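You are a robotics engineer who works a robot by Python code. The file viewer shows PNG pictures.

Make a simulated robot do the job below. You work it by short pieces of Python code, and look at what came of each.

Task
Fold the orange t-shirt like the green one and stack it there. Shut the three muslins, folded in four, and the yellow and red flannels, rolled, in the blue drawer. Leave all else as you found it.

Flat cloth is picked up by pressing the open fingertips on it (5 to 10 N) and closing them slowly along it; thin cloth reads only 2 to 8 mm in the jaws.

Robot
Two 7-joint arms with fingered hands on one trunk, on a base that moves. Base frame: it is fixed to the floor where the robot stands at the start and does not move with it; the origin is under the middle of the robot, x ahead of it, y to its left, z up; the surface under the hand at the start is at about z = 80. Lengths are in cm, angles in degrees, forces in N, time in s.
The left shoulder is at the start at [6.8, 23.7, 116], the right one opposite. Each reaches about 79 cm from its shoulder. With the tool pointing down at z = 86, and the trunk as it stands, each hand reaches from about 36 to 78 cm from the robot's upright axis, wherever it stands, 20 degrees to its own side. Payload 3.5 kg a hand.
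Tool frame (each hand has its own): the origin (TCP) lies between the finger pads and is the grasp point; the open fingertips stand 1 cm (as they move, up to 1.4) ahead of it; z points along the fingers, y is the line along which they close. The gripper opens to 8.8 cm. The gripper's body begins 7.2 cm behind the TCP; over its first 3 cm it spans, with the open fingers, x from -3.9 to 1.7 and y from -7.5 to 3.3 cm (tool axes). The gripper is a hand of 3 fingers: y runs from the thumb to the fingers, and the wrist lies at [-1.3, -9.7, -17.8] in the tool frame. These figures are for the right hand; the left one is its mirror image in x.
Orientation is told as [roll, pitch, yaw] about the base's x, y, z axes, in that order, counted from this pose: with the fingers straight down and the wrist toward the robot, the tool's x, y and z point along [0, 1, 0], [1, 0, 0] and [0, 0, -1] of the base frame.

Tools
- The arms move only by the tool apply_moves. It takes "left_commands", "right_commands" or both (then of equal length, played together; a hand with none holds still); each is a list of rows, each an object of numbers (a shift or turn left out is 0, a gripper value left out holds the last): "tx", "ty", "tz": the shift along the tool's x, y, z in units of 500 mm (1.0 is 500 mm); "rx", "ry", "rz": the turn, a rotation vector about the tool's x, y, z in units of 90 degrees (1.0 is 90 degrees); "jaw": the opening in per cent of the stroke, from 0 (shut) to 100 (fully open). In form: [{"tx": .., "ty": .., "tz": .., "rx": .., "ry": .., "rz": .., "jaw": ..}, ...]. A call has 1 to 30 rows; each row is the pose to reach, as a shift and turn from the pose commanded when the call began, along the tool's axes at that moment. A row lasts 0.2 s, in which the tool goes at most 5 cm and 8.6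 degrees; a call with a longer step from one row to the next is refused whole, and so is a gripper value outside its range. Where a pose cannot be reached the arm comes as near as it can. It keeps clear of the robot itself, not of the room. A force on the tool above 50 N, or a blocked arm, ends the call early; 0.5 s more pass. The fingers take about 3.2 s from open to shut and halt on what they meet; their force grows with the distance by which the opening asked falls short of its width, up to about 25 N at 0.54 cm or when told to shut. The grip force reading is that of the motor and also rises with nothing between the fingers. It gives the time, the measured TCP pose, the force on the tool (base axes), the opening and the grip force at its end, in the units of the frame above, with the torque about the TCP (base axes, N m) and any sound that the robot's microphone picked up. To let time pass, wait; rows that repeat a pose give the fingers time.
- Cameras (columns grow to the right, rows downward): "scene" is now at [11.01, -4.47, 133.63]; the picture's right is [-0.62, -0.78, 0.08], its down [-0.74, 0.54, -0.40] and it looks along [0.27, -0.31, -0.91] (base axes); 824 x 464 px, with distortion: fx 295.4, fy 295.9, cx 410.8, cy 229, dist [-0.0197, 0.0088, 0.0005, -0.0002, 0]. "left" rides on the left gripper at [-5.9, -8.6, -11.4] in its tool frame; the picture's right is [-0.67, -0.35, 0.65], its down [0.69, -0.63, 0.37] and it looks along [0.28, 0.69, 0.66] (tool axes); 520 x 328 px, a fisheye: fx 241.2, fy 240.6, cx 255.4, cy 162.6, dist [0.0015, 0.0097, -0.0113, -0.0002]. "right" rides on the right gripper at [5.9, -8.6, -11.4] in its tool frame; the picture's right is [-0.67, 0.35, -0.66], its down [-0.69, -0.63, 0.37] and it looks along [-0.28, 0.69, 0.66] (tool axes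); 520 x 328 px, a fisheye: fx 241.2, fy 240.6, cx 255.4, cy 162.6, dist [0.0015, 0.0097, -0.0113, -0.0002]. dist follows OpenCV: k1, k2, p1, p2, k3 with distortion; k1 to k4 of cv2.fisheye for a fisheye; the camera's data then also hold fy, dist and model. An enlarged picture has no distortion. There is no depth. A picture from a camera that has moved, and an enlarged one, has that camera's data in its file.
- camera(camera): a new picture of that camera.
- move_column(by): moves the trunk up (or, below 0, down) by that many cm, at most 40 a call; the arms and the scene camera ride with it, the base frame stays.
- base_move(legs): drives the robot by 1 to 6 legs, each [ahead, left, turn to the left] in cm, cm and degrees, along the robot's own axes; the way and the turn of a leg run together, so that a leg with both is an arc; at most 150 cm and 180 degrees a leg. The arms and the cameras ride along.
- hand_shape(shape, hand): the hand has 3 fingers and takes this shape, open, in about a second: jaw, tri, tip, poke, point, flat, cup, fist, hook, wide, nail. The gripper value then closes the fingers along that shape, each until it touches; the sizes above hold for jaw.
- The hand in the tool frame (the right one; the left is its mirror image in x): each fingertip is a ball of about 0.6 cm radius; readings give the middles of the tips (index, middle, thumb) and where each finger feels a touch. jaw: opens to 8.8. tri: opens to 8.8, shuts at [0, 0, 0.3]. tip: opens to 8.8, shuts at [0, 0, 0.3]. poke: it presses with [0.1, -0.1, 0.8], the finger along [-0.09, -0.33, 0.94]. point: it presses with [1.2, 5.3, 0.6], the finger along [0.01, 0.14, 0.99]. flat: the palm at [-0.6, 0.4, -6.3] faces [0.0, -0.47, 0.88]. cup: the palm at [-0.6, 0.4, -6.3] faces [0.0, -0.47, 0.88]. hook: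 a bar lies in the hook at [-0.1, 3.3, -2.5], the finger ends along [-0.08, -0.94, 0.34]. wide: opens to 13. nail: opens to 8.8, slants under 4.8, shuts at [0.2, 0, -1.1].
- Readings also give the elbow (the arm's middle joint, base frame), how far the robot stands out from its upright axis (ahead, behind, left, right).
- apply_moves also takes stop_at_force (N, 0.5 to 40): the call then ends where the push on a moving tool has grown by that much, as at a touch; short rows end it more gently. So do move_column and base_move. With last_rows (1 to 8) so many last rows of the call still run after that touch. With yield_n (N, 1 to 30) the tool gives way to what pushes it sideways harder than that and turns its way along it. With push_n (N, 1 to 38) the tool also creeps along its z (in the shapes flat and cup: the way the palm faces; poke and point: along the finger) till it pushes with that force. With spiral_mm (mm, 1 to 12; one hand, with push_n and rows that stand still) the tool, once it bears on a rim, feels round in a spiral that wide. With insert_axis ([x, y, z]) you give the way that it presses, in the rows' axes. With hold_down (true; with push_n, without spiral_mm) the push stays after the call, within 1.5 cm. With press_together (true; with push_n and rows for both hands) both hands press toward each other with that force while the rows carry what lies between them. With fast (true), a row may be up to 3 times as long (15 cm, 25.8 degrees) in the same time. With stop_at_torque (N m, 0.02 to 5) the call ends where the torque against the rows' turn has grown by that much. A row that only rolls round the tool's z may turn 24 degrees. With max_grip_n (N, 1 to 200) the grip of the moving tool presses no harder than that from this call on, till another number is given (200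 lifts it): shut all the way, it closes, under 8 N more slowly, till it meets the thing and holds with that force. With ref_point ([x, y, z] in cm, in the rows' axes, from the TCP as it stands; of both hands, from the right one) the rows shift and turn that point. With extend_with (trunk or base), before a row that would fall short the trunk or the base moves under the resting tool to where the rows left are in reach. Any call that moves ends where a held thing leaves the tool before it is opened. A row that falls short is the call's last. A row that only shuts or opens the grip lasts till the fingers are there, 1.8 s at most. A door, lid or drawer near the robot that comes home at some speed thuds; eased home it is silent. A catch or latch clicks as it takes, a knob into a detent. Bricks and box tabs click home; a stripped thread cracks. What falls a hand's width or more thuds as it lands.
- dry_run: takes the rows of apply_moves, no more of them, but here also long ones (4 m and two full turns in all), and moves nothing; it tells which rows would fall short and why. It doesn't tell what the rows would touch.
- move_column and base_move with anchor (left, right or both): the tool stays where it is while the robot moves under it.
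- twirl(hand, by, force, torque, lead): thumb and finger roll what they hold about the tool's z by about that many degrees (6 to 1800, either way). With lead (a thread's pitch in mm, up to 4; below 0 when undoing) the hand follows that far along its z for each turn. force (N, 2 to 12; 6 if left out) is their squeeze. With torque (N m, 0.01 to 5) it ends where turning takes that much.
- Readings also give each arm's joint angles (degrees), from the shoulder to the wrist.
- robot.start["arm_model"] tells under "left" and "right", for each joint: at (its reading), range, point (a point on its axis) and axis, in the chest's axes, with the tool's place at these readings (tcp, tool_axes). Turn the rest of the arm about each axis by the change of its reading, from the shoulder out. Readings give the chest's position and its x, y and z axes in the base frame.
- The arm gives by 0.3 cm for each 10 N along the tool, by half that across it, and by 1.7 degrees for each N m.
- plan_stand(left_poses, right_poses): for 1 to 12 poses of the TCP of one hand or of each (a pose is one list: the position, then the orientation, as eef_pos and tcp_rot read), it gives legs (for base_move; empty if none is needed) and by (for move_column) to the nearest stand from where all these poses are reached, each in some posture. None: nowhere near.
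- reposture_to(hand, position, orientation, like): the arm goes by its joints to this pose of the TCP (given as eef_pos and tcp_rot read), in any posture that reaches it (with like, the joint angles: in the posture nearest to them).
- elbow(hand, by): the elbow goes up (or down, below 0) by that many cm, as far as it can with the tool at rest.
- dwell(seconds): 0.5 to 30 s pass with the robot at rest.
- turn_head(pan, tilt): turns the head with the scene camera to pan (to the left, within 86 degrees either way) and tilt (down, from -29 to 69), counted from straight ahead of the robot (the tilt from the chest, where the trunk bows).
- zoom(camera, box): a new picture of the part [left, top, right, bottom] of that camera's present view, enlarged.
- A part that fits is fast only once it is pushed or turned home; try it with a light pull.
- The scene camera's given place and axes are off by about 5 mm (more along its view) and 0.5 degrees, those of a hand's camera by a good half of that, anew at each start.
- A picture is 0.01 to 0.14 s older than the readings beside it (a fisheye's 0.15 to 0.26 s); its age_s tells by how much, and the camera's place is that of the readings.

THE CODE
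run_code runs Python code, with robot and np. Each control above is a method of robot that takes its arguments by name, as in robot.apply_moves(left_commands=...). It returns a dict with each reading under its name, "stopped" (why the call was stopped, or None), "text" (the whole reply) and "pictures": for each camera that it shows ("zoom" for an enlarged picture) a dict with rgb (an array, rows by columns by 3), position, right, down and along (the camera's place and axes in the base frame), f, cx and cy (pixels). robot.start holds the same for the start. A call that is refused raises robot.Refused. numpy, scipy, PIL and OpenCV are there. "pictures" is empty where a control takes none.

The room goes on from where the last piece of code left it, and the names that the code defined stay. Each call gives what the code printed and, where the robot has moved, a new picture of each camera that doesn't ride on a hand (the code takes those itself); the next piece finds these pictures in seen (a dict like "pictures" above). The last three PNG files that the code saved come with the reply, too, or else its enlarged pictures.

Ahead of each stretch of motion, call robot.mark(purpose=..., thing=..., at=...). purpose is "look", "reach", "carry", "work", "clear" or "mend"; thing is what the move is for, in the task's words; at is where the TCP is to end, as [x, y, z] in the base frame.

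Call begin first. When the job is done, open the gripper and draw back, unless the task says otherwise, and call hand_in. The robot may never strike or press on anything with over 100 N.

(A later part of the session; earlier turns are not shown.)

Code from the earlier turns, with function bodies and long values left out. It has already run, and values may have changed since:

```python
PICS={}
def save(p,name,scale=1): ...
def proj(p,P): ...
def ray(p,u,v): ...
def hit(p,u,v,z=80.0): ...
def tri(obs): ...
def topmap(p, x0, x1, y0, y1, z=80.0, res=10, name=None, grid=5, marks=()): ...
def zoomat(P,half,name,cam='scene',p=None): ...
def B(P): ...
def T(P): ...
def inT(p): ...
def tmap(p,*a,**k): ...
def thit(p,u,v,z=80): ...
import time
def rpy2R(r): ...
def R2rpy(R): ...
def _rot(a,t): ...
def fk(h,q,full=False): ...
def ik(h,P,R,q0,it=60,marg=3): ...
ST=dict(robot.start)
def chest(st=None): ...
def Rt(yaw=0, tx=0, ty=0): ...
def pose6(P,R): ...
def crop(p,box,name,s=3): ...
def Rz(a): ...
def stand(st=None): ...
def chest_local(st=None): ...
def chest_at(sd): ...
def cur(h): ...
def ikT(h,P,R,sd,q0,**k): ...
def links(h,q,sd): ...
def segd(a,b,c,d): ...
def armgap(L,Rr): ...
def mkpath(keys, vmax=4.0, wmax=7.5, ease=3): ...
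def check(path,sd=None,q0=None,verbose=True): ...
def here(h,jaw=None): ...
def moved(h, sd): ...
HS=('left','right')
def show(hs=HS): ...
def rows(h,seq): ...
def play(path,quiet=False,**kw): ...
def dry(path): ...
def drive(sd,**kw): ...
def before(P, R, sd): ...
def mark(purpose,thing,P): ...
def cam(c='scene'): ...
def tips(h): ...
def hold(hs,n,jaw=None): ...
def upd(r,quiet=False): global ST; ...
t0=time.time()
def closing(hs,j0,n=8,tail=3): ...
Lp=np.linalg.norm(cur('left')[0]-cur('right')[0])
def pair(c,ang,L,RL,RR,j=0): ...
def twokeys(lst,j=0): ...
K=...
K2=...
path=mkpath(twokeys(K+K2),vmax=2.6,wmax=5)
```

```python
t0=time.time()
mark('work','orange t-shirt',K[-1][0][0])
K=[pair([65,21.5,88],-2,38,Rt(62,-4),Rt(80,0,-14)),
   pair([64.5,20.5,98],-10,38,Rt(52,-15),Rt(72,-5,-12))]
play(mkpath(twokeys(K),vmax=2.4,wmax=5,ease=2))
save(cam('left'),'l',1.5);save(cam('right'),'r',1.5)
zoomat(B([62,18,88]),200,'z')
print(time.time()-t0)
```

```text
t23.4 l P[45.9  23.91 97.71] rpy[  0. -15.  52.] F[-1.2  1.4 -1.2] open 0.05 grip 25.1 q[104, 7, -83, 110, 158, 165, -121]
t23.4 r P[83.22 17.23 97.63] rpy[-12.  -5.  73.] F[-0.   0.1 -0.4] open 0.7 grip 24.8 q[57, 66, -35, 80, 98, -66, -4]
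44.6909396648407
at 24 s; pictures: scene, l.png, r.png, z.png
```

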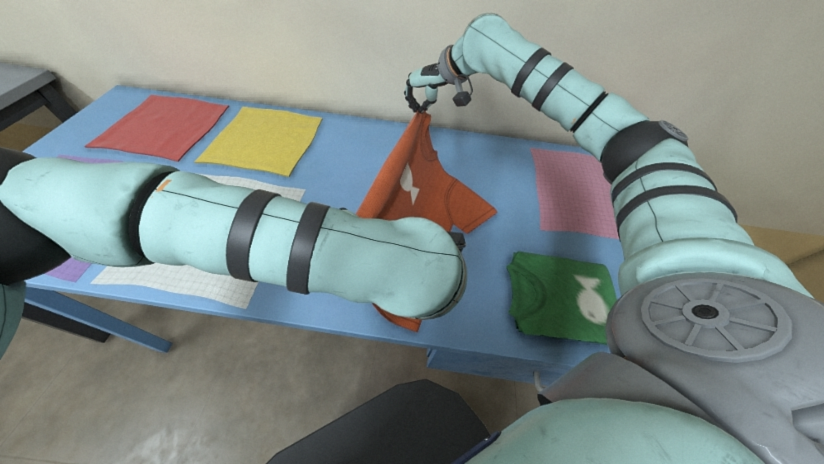

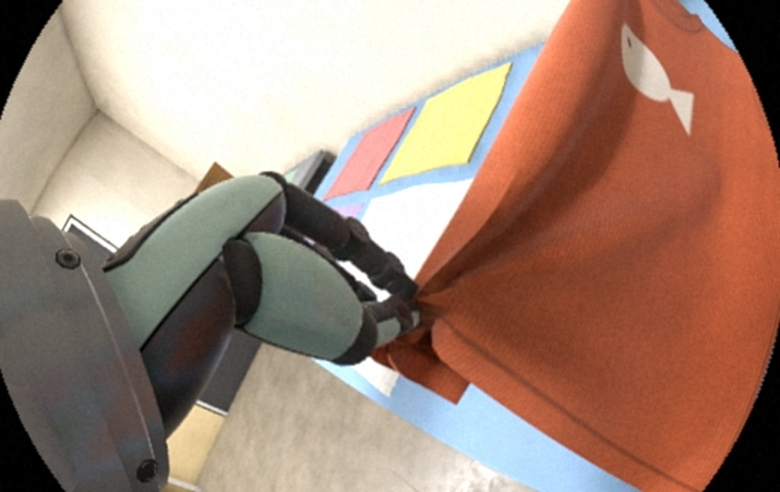

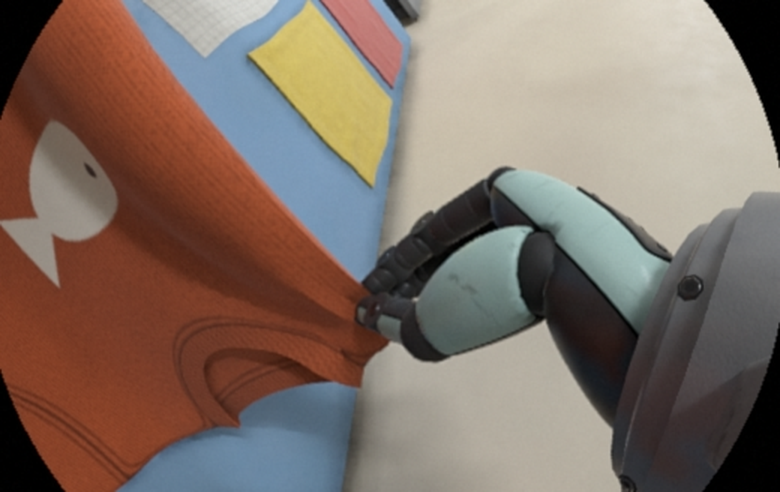

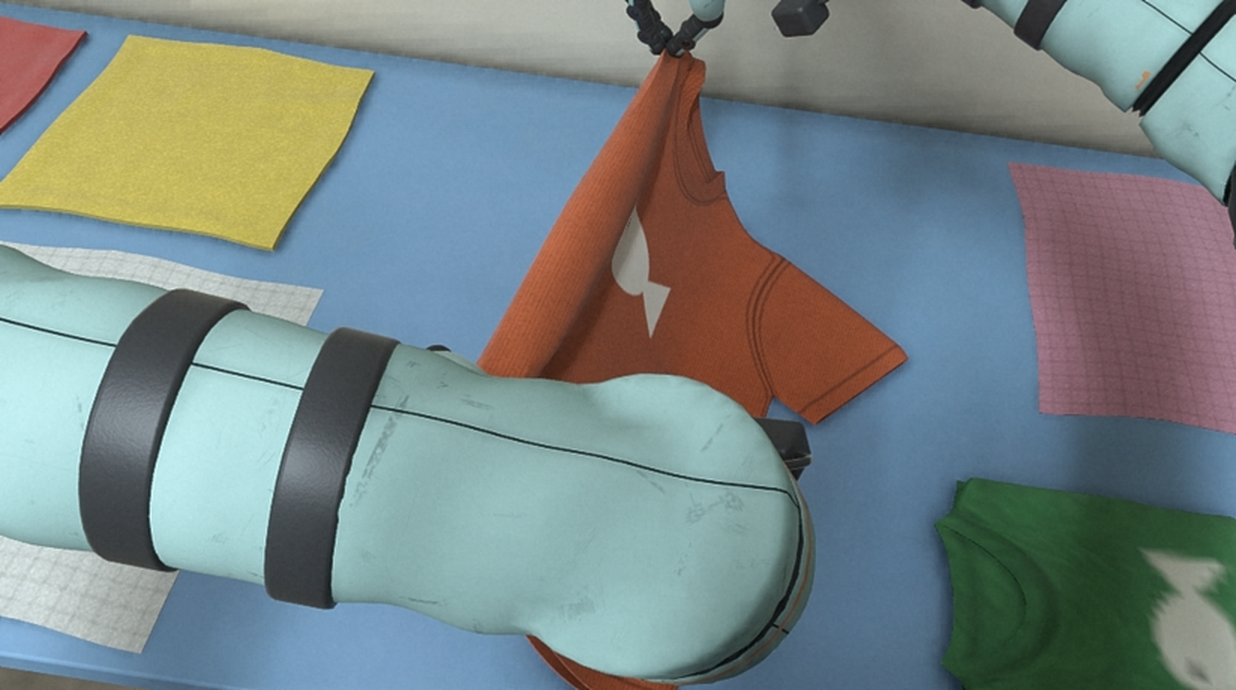

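```python
z=robot.zoom(camera='left',box=[210,150,370,300])['pictures']['zoom'];save(z,'zl',1.6)
z=robot.zoom(camera='right',box=[110,150,290,310])['pictures']['zoom'];save(z,'zr',1.6)
print(ST['text'])
```

```text
t: 23.4
left_eef_pos: [49.19, 16.09, 97.71]
left_tcp_rot: [0.0, -15.1, 42.3]
left_contact_force: [-1.0, 1.6, -1.2]
left_wrist_torque: [-0.24, -0.21, -0.37]
left_opening: 0.05
left_grip_force: 25.1
left_shape: jaw
left_fingertips: [[-0.57, 0.65, 0.26], [1.09, 0.31, 0.16], [-0.08, -0.28, 0.13]]
left_joint angles: [104.0, 7.4, -83.2, 110.5, 158.5, 165.1, -120.6]
left_elbow: [38.6, 35.8, 118.3]
right_eef_pos: [84.92, 3.41, 97.63]
right_tcp_rot: [-12.3, -5.0, 63.5]
right_contact_force: [0.0, 0.1, -0.4]
right_wrist_torque: [0.0, 0.16, -0.14]
right_opening: 0.7
right_grip_force: 24.8
right_shape: jaw
right_fingertips: [[0.42, 0.87, 0.22], [-0.81, 0.9, 0.18], [0.09, -0.32, -0.01]]
right_joint angles: [56.6, 66.1, -34.9, 79.5, 97.5, -65.8, -4.5]
right_elbow: [55.4, -23.6, 110.6]
left joints allow a turn about the tool's z of: [60.0, 0.0]
right joints allow a turn about the tool's z of: [160.0, -60.0]
trunk travel left (down, up): [-23.3, 22.2]
robot x, y, heading: [12.7, 8.32, 25.5]
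stands out: [67.0, 26.0, 31.0, 54.0]
chest position: [13.6, 8.44, 115.61]
chest axes: [[0.8924, 0.4309, -0.1339], [-0.4346, 0.9006, 0.002], [0.1214, 0.0564, 0.991]]
head pan, tilt: [-28.0, 48.0]
at 24 s; pictures: zl.png, zr.png
```

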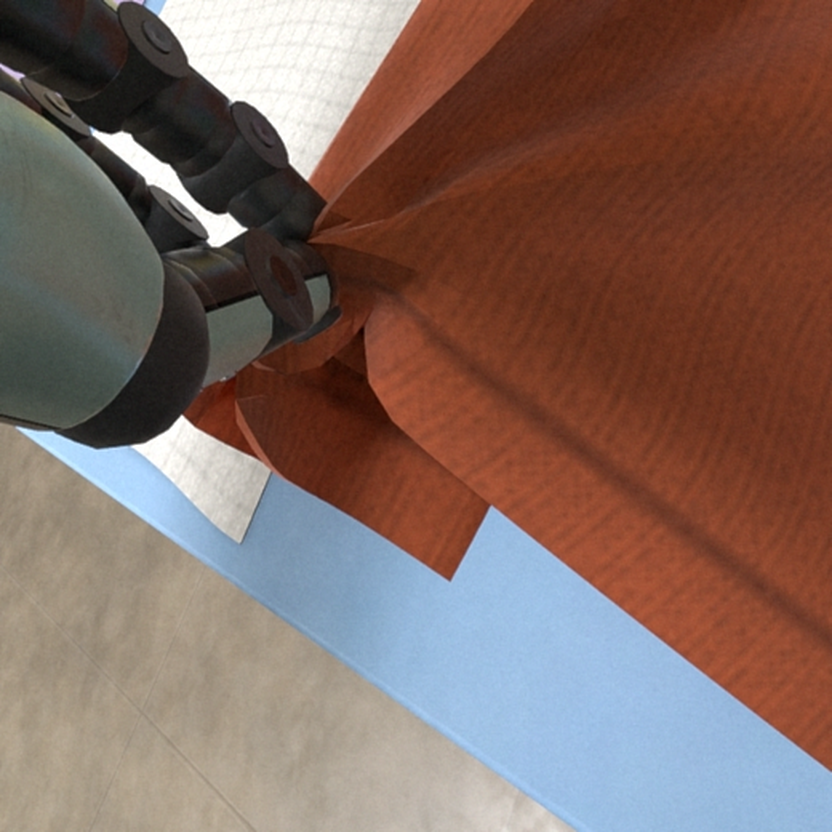

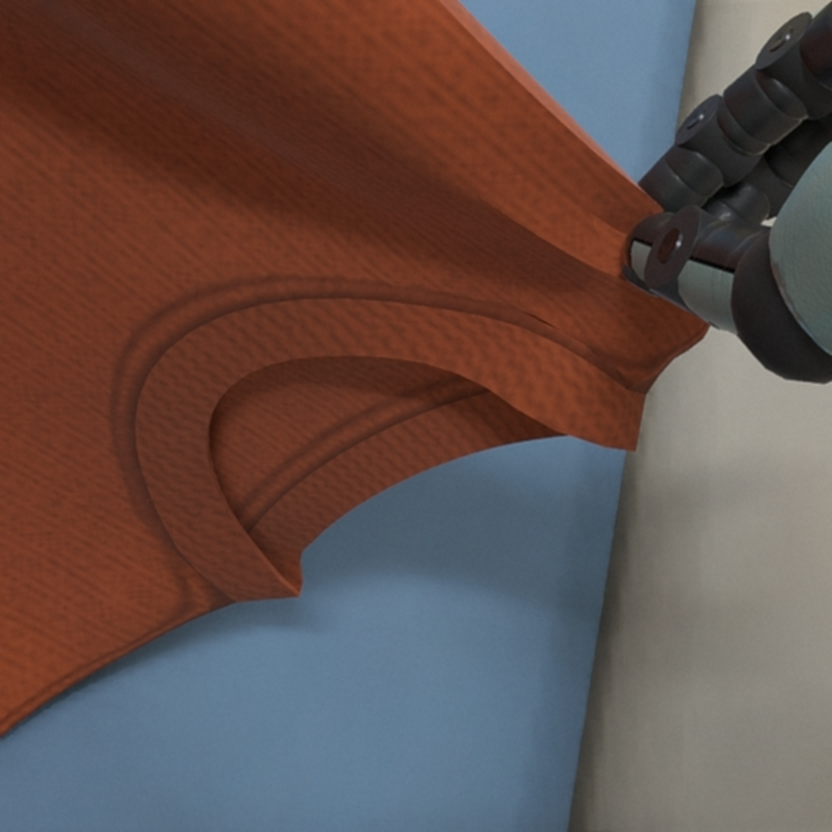

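```python
t0=time.time()
K2=[pair([64,23,109],-28,38,Rt(42,-25),Rt(55,-18,-6)),
   pair([62.5,31,120],-55,38,Rt(33,-32),Rt(35,-32,0))]
path=mkpath(twokeys(K2),vmax=2.6,wmax=5,ease=2);check(path);dry(path)
mark('work','orange t-shirt',K2[-1][0][0])
play(path)
zoomat(B([62,28,100]),260,'z')
save(cam('left'),'l',1.5);save(cam('right'),'r',1.5)
print(time.time()-t0)
```

```text
N 14 err {'left': (np.float64(0.37), 0), 'right': (np.float64(0.02), 0)} gap 10.9 0 low 104.8 jump 8 {'left': [84.0, 40.0, -38.0, 117.0, 161.0, 128.0, -164.0], 'right': [60.0, 90.0, -24.0, 121.0, 75.0, -74.0, 76.0]}
dry: every row is in reach
left fingertips at the last pose, as now bent (base frame): [[59.4, 37.3, 120.0], [58.3, 38.7, 119.8], [58.3, 37.4, 119.6]]
right fingertips at the last pose, as now bent (base frame): [[75.6, 4.0, 120.3], [76.1, 2.9, 120.3], [74.7, 3.3, 119.8]]
t27.6 l P[ 51.53  46.68 119.82] rpy[  0. -32.  33.] F[-0.7 -1.   0. ] open 0.05 grip 25.4 q[86, 42, -40, 117, 164, 127, -161]
t27.6 r P[ 73.42  15.46 119.98] rpy[  0. -32.  35.] F[-1.5 -0.3 -0.8] open 0.7 grip 25.1 q[60, 91, -25, 121, 76, -73, 76]
48.85563826560974
at 29 s; pictures: scene, z.png, l.png, r.png
```

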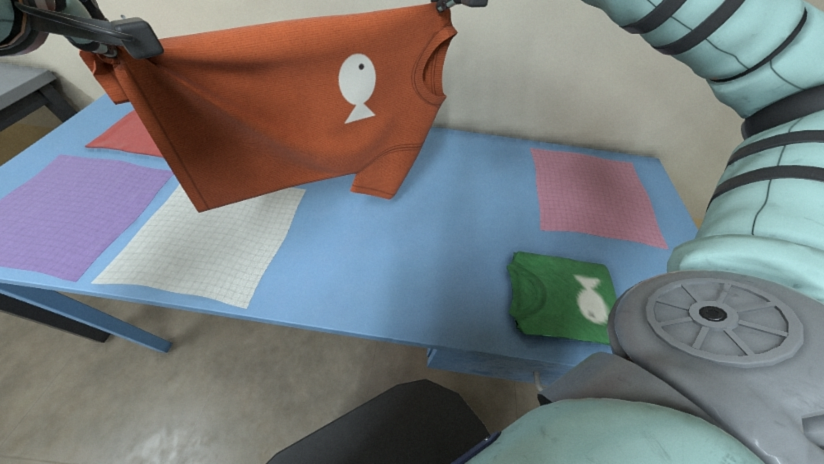

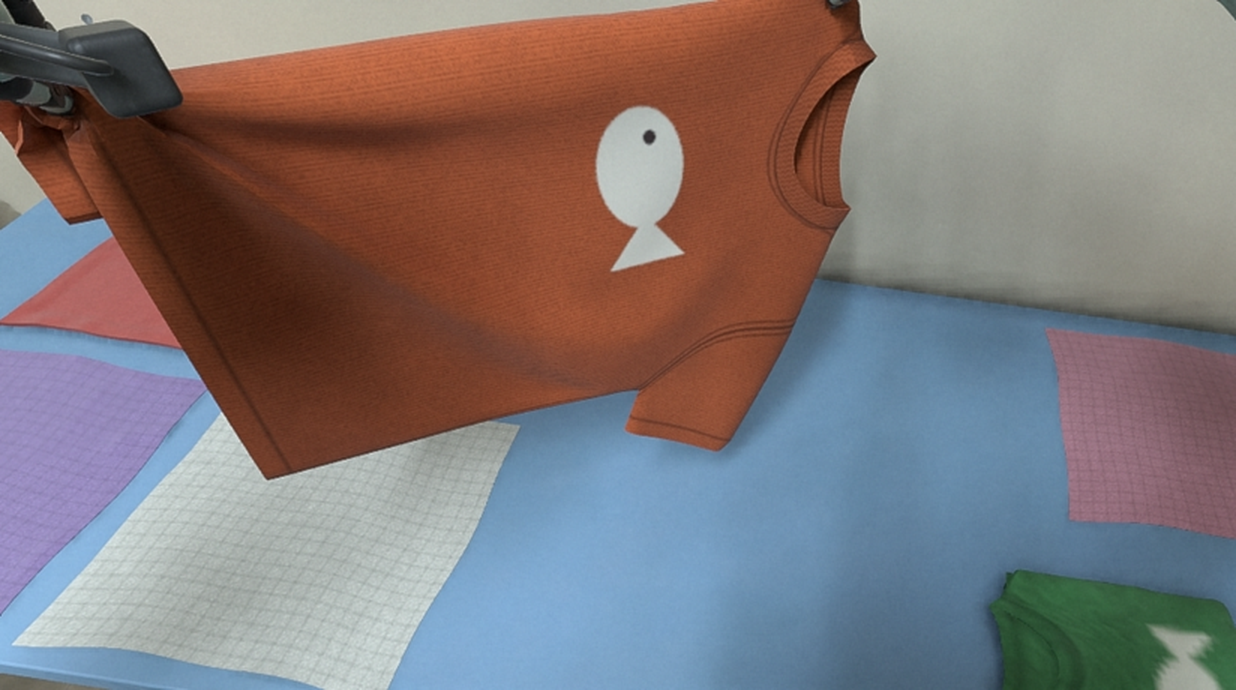

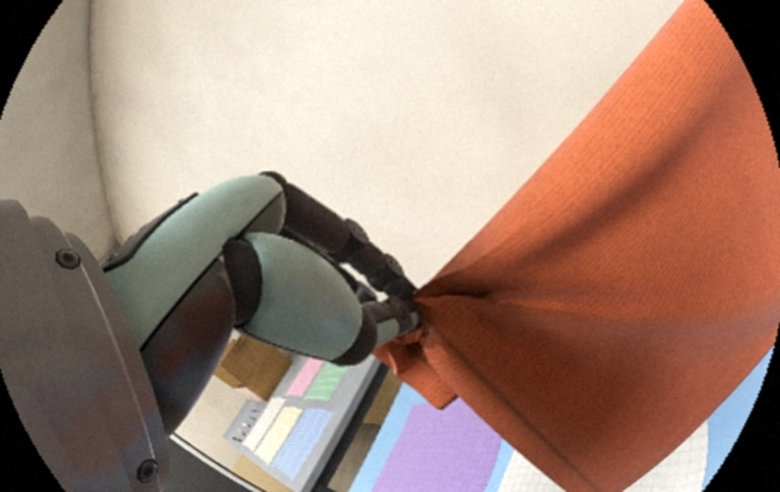

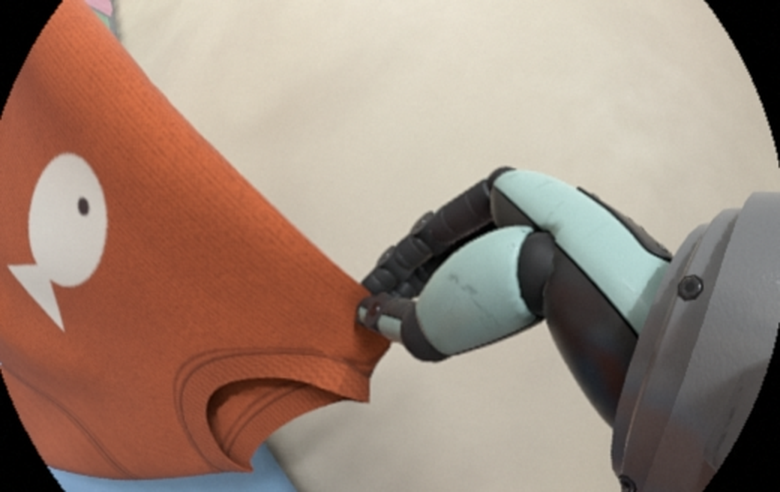

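```python
t0=time.time()
mark('work','orange t-shirt',[53,26,120])
drive(np.array([9.5,19.5,0]))
upd(robot.turn_head(pan=0,tilt=45))
K3=[pair([78,16.5,120.5],-90,38,Rt(-2,-32),Rt(0,-32)),
    pair([87,19.3,117.5],-90,38,Rt(0,-32),Rt(0,-32)),
    pair([83,19.3,113],-90,38,Rt(0,-32),Rt(0,-32)),
    pair([75,19.3,105],-90,38,Rt(0,-30),Rt(0,-30)),
    pair([63.5,19.3,93],-90,38,Rt(0,-28),Rt(0,-28)),
    pair([55,19.3,84.5],-90,38,Rt(0,-26),Rt(0,-26)),
    pair([52,19.3,82],-90,38,Rt(0,-25),Rt(0,-25))]
path=mkpath(twokeys(K3),vmax=2.8,wmax=5,ease=2);check(path);dry(path)
print(time.time()-t0)
```

```text
stand [ 9.47 19.2  -0.7 ] [57.0, 26.0, 40.0, 58.0]
t32.5 l P[ 63.66  25.26 119.85] rpy[  0. -32.  -2.] F[ 0.8 -0.5 -1.3] open 0.05 grip 25.1 q[86, 42, -40, 117, 163, 127, -160]
t32.5 r P[ 63.4  -12.85 119.99] rpy[ -0. -32.  -0.] F[-1.3 -0.4 -1.2] open 0.7 grip 24.4 q[60, 91, -25, 121, 76, -74, 76]
N 29 err {'left': (np.float64(3.44), 8), 'right': (np.float64(0.01), 9)} gap 19.1 9 low 82.1 jump 9 {'left': [-0.0, 29.0, -26.0, 130.0, 143.0, 69.0, -154.0], 'right': [24.0, 54.0, -56.0, 130.0, 5.0, -85.0, 107.0]}
dry: left hand would fall short: row 4, 5, 6, 7, 8, 9, 10, 11, 12, 13, 14, 15, 16 (row 4: joint 5, 7 at its end (1 is at the shoulder); short by 1.1 cm and 1.0 degrees; another posture of the arm reaches the last pose; with extend_with the robot looks for a place from which the rows are in reach)
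left fingertips at the last pose, as now bent (base frame): [[58.1, 28.7, 82.0], [58.0, 30.3, 81.9], [57.4, 29.3, 81.8]]
right fingertips at the last pose, as now bent (base frame): [[52.3, -8.0, 82.2], [52.1, -9.1, 82.2], [51.1, -8.2, 81.8]]
32.11225771903992
at 33 s; pictures: scene
```

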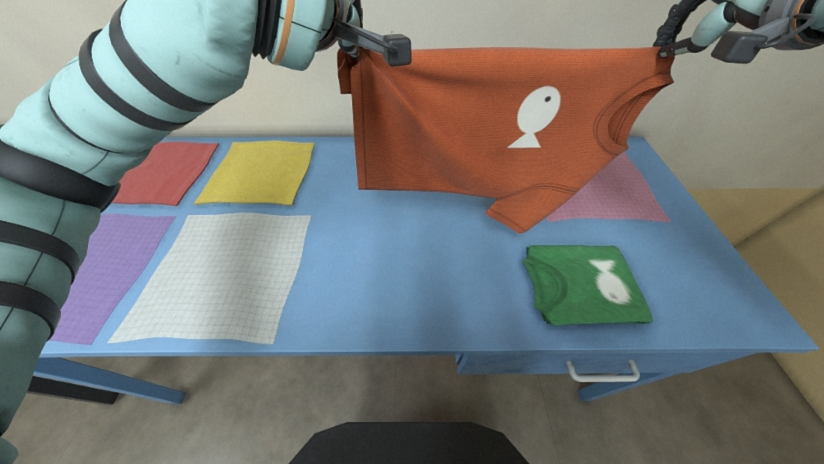

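```python
def K3f(yaw,tx,ty):
    def RL(w,txe): return Rt(yaw*w,tx*w+txe*(1-w),ty*w)
    return [pair([78,16.5,120.5],-90,38,RL(.7,-32),Rt(0,-28)),
    pair([87,19.3,117.5],-90,38,RL(1,-32),Rt(0,-28)),
    pair([83,19.3,113],-90,38,RL(1,-32),Rt(0,-28)),
    pair([75,19.3,105],-90,38,RL(.8,-30),Rt(0,-28)),
    pair([63.5,19.3,93],-90,38,RL(.4,-28),Rt(0,-28)),
    pair([55,19.3,84.5],-90,38,RL(0.1,-26),Rt(0,-26)),
    pair([52,19.3,82],-90,38,RL(0,-25),Rt(0,-25))]
for yaw in (-15,0,15,30):
  for tx in (-32,-15):
    for ty in (-20,0,20):
        path=mkpath(twokeys(K3f(yaw,tx,ty)),vmax=2.8,wmax=5,ease=2)
        q,e,g=check({'left':path['left']},verbose=False);print(yaw,tx,ty,round(e,2),np.round(q['left']))
```

```text
-15 -32 -20 7.94 [  -5.   18.  -19.  129.  147.   65. -166.]
-15 -32 0 7.59 [  -3.   23.  -22.  129.  145.   67. -161.]
-15 -32 20 7.04 [   1.   31.  -28.  130.  142.   71. -151.]
-15 -15 -20 10.84 [  -4.   20.  -21.  129.  146.   66. -164.]
-15 -15 0 10.33 [  -2.   25.  -24.  129.  144.   68. -158.]
-15 -15 20 9.61 [   2.   34.  -30.  130.  141.   72. -148.]
0 -32 -20 2.95 [  -4.   19.  -20.  129.  146.   65. -166.]
0 -32 0 3.29 [  -1.   28.  -26.  130.  143.   69. -155.]
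0 -32 20 3.7 [   7.   42.  -37.  130.  139.   76. -139.]
0 -15 -20 5.95 [  -3.   22.  -22.  129.  145.   67. -162.]
0 -15 0 6.25 [   0.   30.  -27.  130.  142.   70. -153.]
0 -15 20 6.66 [   7.   41.  -36.  130.  139.   76. -140.]
15 -32 -20 0.01 [   1.   32.  -28.  130.  142.   71. -151.]
15 -32 0 0.01 [   7.   42.  -37.  130.  139.   76. -140.]
15 -32 20 1.03 [  18.   52.  -50.  131.  136.   83. -126.]
15 -15 -20 1.4 [  -2.   24.  -23.  129.  144.   67. -160.]
15 -15 0 24.65 [  46.  -16. -144.    5.  161.  107.  -76.]
15 -15 20 24.52 [  46.  -16. -144.    5.  161.  107.  -76.]
30 -32 -20 0.01 [  15.   49.  -46.  130.  137.   81. -130.]
30 -32 0 0.02 [  20.   54.  -52.  131.  136.   84. -125.]
30 -32 20 0.02 [  26.   57.  -59.  131.  135.   86. -120.]
30 -15 -20 0.02 [   6.   40.  -35.  130.  139.   75. -141.]
30 -15 0 24.52 [  46.  -16. -144.    5.  161.  107.  -76.]
30 -15 20 24.52 [  46.  -16. -144.    5.  161.  107.  -76.]
at 33 s; pictures: none, as the robot has not moved
```

```python
t0=time.time()
K3=K3f(19,-34,-8)
path=mkpath(twokeys(K3),vmax=2.8,wmax=5,ease=2);check(path)
d=robot.dry_run(**{h+'_commands':rows(h,path[h]) for h in path})['text'];print(d)
if 'every row' in d:
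    mark('work','orange t-shirt',K3[-1][0][0])
    play(path)
    p=cam();tmap(p,35,100,-15,55,z=80.5,res=14,name='m1')
    save(cam('left'),'l',1.5);save(cam('right'),'r',1.5)
print(time.time()-t0)
```

```text
N 29 err {'left': (np.float64(0.01), 9), 'right': (np.float64(0.02), 9)} gap 18.3 10 low 86.4 jump 10 {'left': [11.0, 46.0, -42.0, 130.0, 138.0, 79.0, -134.0], 'right': [25.0, 55.0, -57.0, 130.0, 5.0, -85.0, 108.0]}
every row is in reach
left fingertips at the last pose, as now bent (base frame): [[58.1, 28.7, 82.0], [58.0, 30.3, 81.9], [57.4, 29.3, 81.8]]
right fingertips at the last pose, as now bent (base frame): [[52.3, -8.0, 82.2], [52.1, -9.1, 82.2], [51.1, -8.2, 81.8]]
t39.5 l P[51.95 38.27 82.03] rpy[ -0. -25.   0.] F[0.4 0.6 0.8] open 0.03 grip 25.0 q[12, 47, -42, 131, 137, 79, -134]
t39.5 r P[52.06  0.3  81.98] rpy[  0. -25.   0.] F[-0.7 -0.  -2.1] open 0.7 grip 24.8 q[25, 55, -57, 130, 5, -86, 108]
74.5574197769165
at 39 s; pictures: scene, m1.png, l.png, r.png
```

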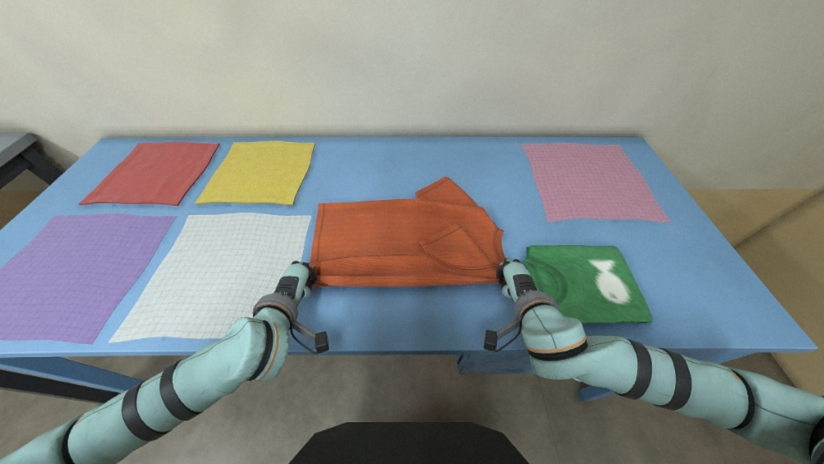

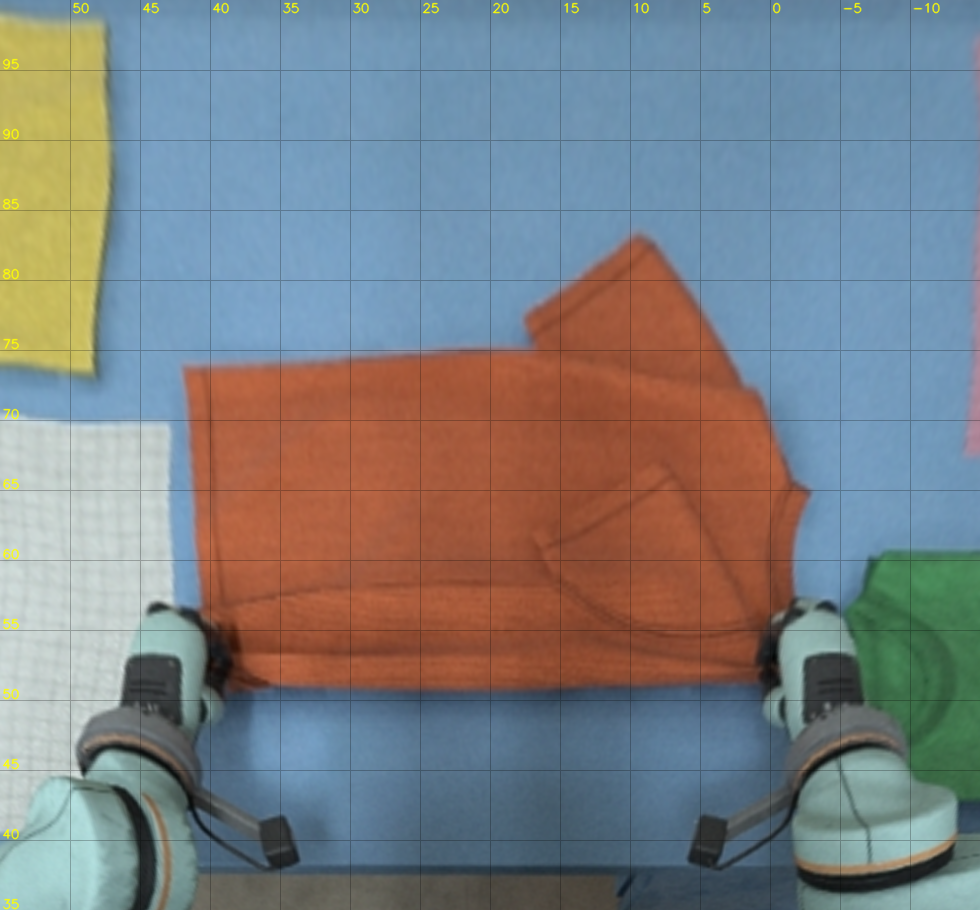

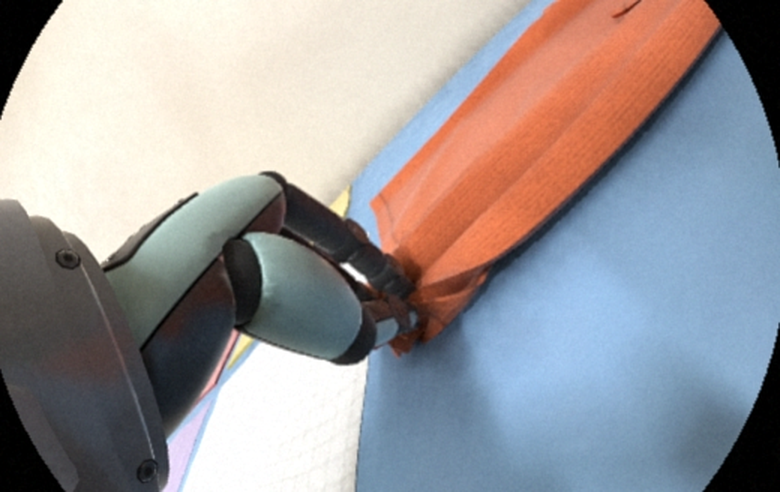

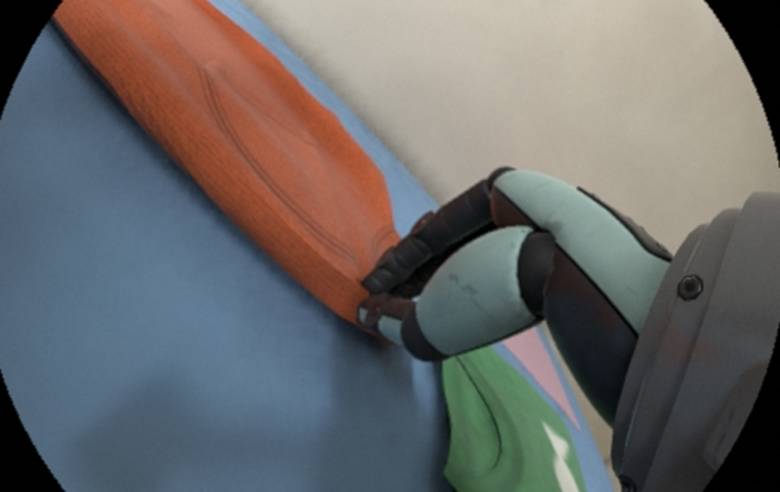

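```python
z=zoomat(B([66,19,80.5]),125,'z');PICS['b1']=z
tmap(z,45,90,-8,48,z=80.5,res=22,name='m1')
zoomat(B([74,10,80.5]),70,'z2')
```

```text
at 39 s; pictures: z.png, m1.png, z2.png
```

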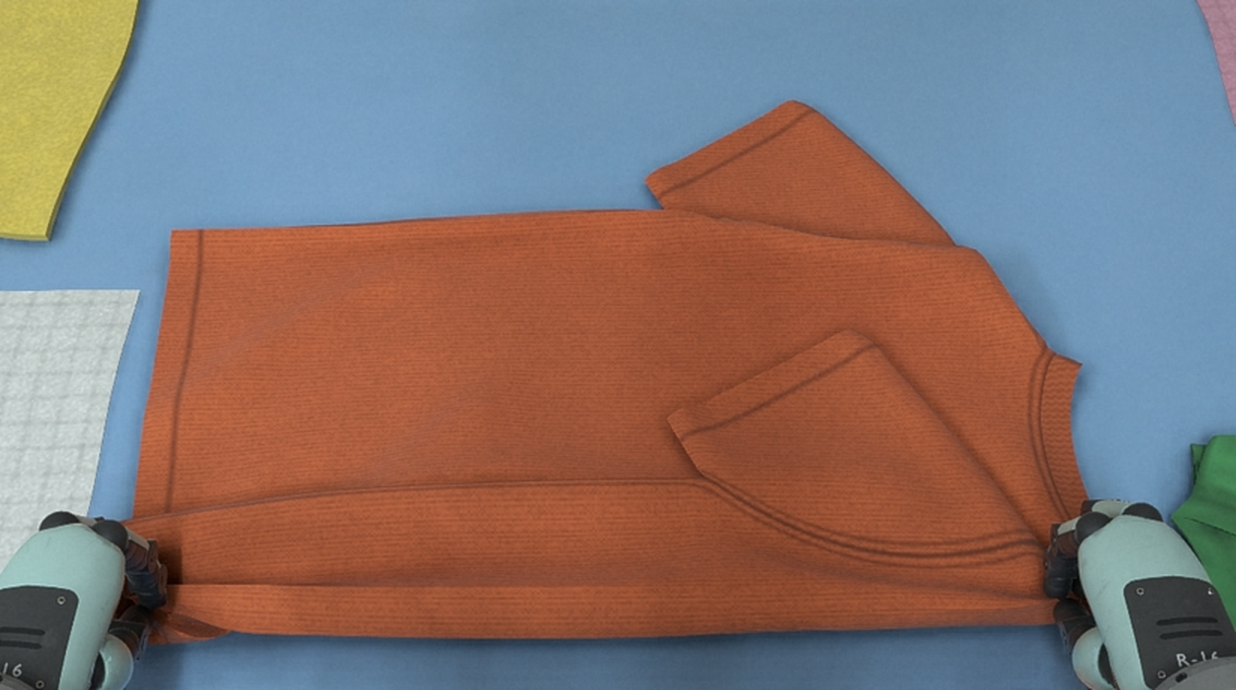

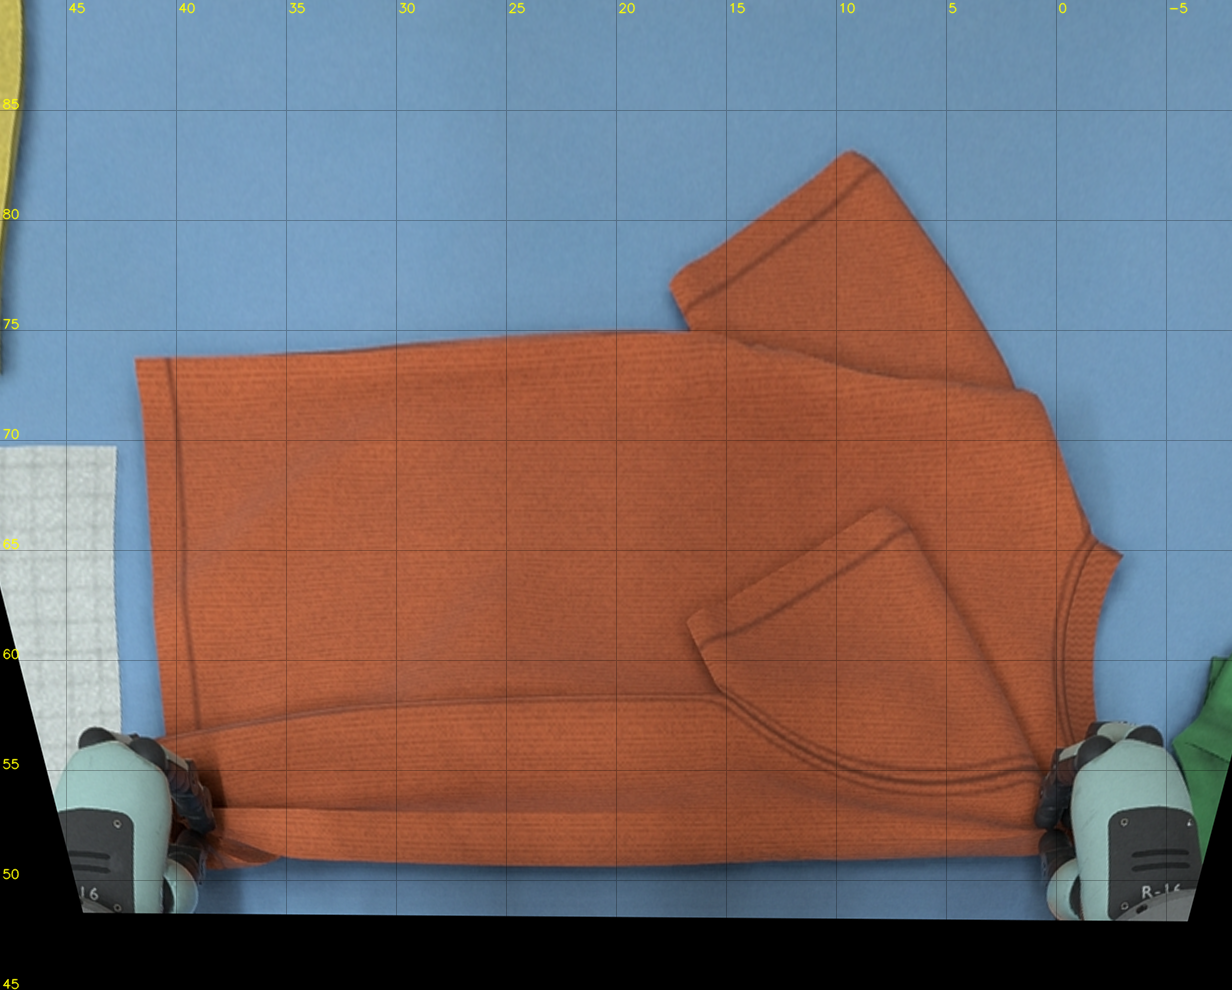

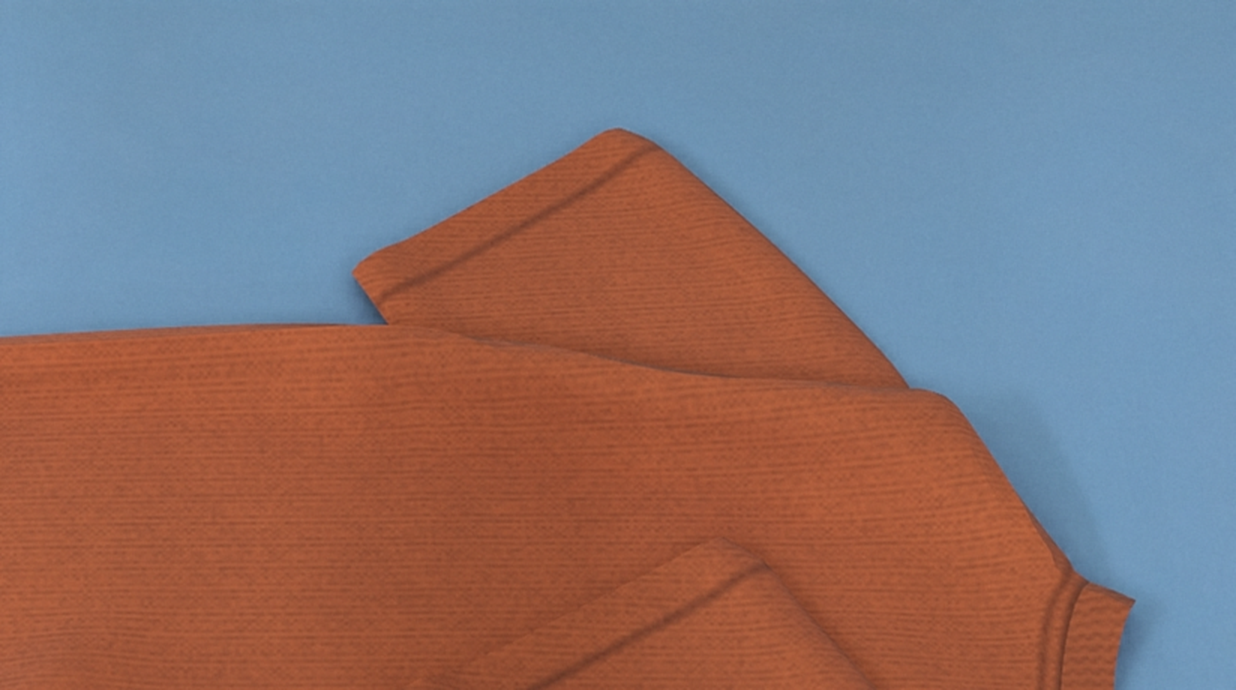

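```python
t0=time.time()
K=[pair([49.2,19.3,81.7],-90,38,Rt(0,-24),Rt(0,-24))]
path=mkpath(twokeys(K),vmax=1.2,wmax=5,ease=1)
for h in HS:
    P,R,_=path[h][-1];path[h]+=[(P,R,2.4)]
check(path)
mark('work','orange t-shirt',K[-1][0][0])
play(path)
mark('clear','orange t-shirt',[56,38.5,89])
keys={'left':[here('left',2.4),([48.6,38.4,85],Rt(0,-22),2.8),([56,38.8,90],Rt(2,-15),3.2)],
      'right':[here('right',2.4),([48.6,0.3,85],Rt(0,-22),2.8),([58,2,91],Rt(3,-15),3.2)]}
path=mkpath(keys,vmax=3,ease=2);check(path)
play(path)
z=zoomat(B([64,19,80.5]),135,'z');PICS['b2']=z
tmap(z,42,90,-8,48,z=80.5,res=22,name='m1')
save(cam('left'),'l',1.5)
print(time.time()-t0)
```

```text
N 4 err {'left': (np.float64(0.02), 2), 'right': (np.float64(0.02), 2)} gap 21.6 0 low 86.3 jump 1 {'left': [8.0, 47.0, -43.0, 134.0, 134.0, 81.0, -134.0], 'right': [21.0, 56.0, -58.0, 134.0, 3.0, -88.0, 109.0]}
  > left_touch: [-, -, [-0.31, -2.07, 0.98]]
  > right_touch: [-, -, [0.27, -2.05, 1.02]]
t41.3 l P[49.14 38.32 81.79] rpy[ -0. -24.   0.] F[2.4 1.2 2. ] open 2.45 grip 0.0 q[8, 48, -43, 134, 135, 81, -134]
t41.3 r P[49.16  0.28 81.76] rpy[  0. -24.   0.] F[-0.1 -0.5  0.7] open 2.6 grip 0.0 q[22, 56, -58, 134, 4, -89, 109]
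N 7 err {'left': (np.float64(0.19), 2), 'right': (np.float64(0.02), 2)} gap 20.7 6 low 82.2 jump 28 {'left': [21.0, 35.0, -22.0, 132.0, 152.0, 105.0, -169.0], 'right': [30.0, 39.0, -28.0, 128.0, 42.0, -101.0, 79.0]}
t43.2 l P[56.07 38.75 89.95] rpy[ -0. -15.   2.] F[ 1.5 -0.1 -0.7] open 3.08 grip 0.1 q[29, 50, -34, 133, 159, 102, -150]
t43.2 r P[58.04  2.04 91.  ] rpy[ -0. -15.   3.] F[-0.3 -1.8  0.2] open 3.17 grip 0.0 q[42, 54, -44, 129, 46, -96, 96]
33.23397946357727
at 43 s; pictures: scene, z.png, m1.png, l.png
```

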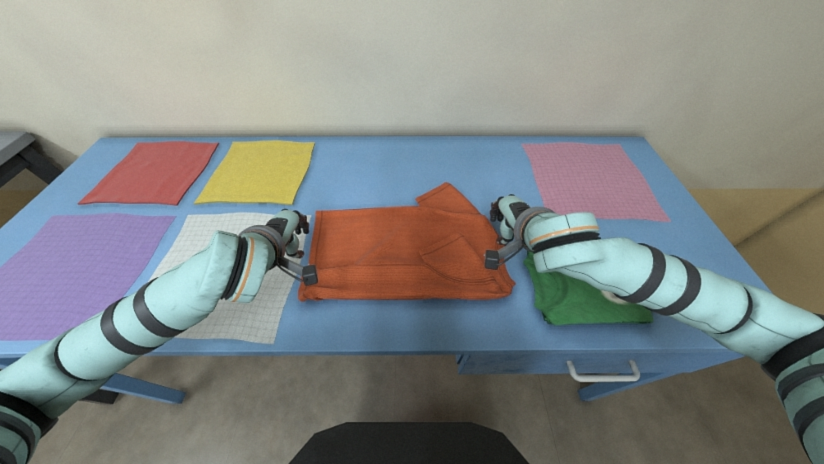

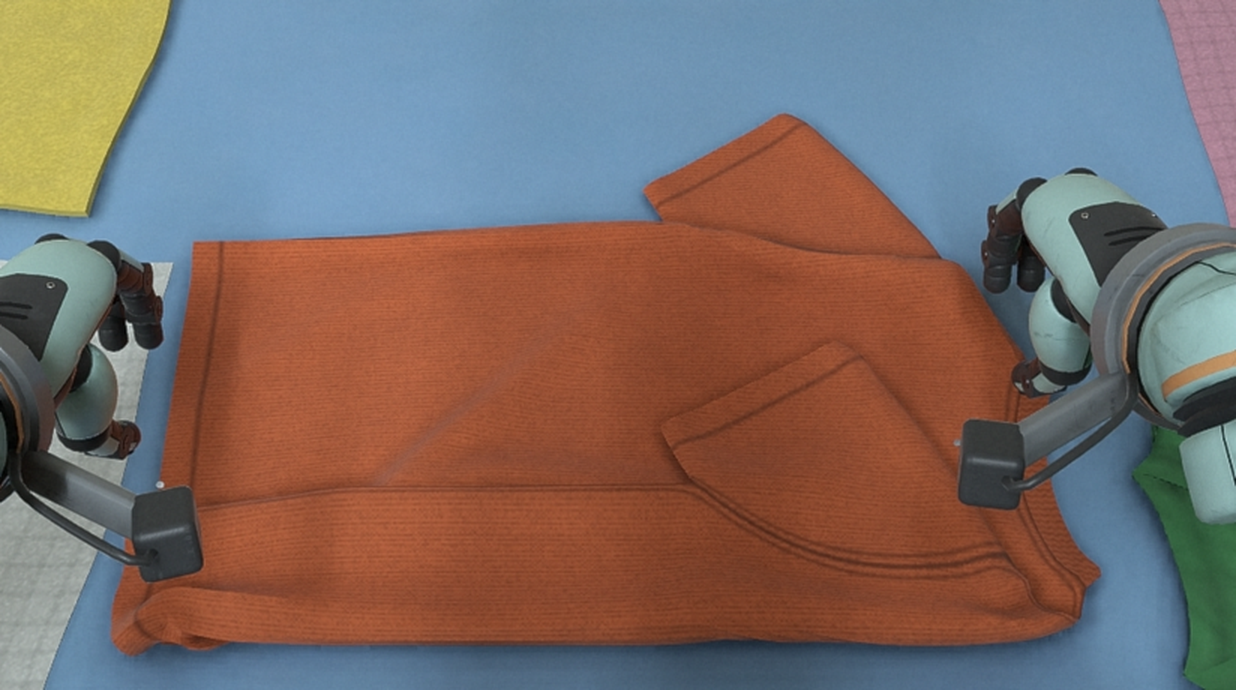

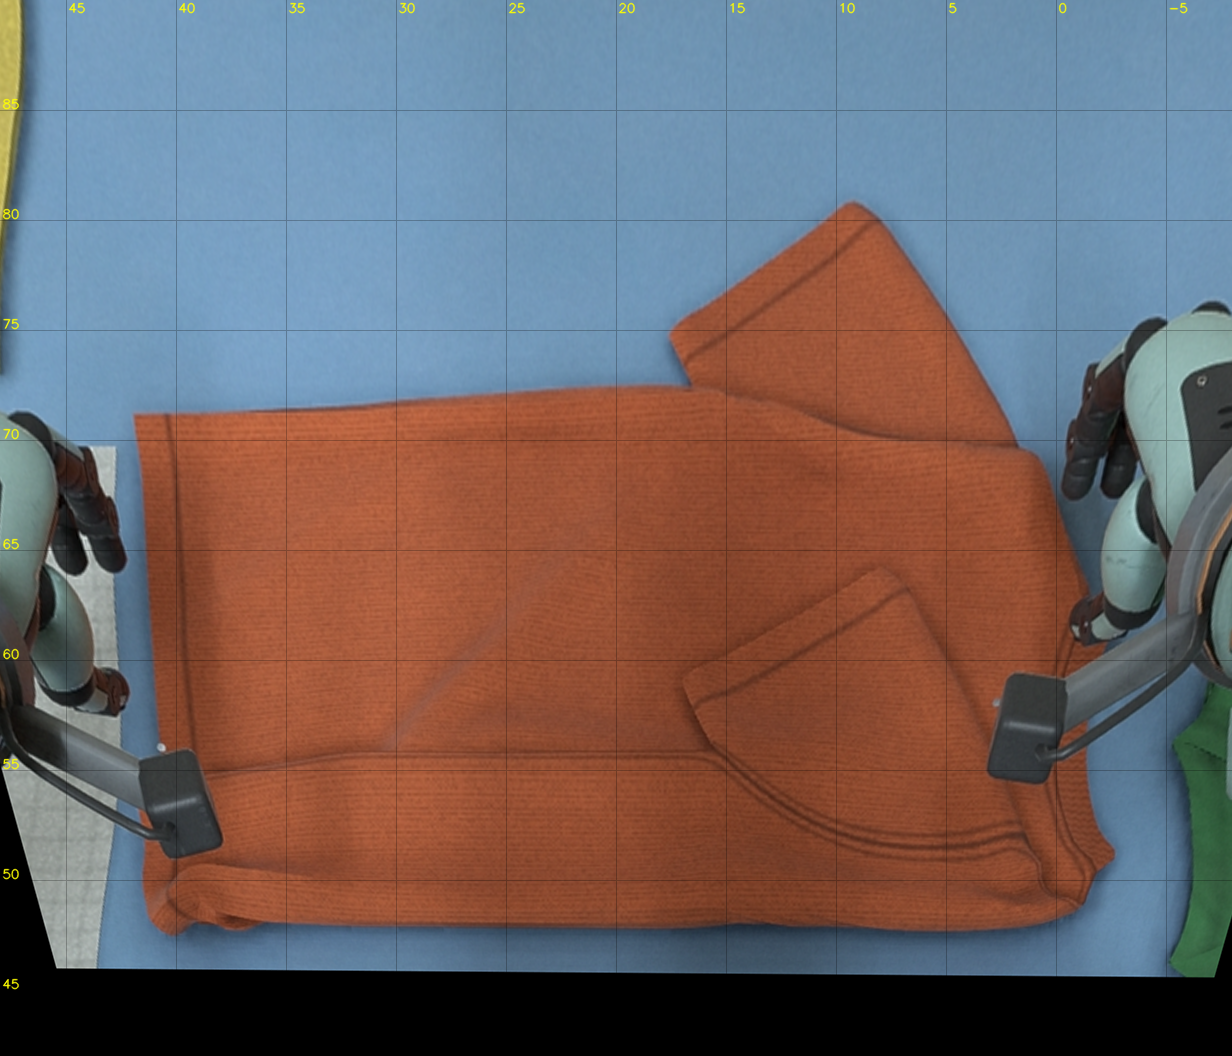

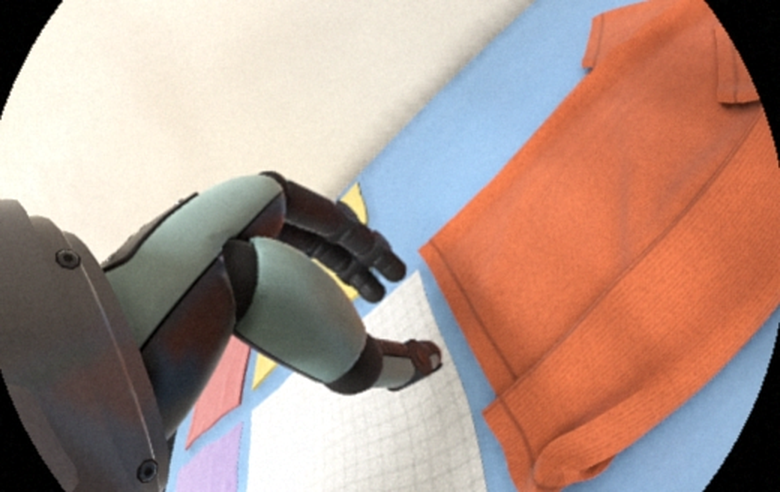

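```python
pl,pr=cam('left'),cam('right')
tmap(pl,45,85,15,50,z=80.4,res=22,name='m1')
tmap(pr,45,90,-8,27,z=80.4,res=22,name='m2')
sd=stand()
print(ikT('left',*cur('left'),sd,ST['right_joint angles']))
print(ikT('left',*cur('left'),sd,[42,54,-44,129,-46,96,-96]))
```

```text
(array([ 36.33328806,  57.07998325, -43.21668489, 132.91255693,
        42.77481982, -98.96932266, 101.50813789]), np.float64(0.003606481808979474))
(array([ 128.19837723,   45.40173239, -144.        ,  126.78762773,
       -161.        ,   60.60954033,  -58.76638257]), np.float64(4.253807781603673))
at 43 s; pictures: m1.png, m2.png
```

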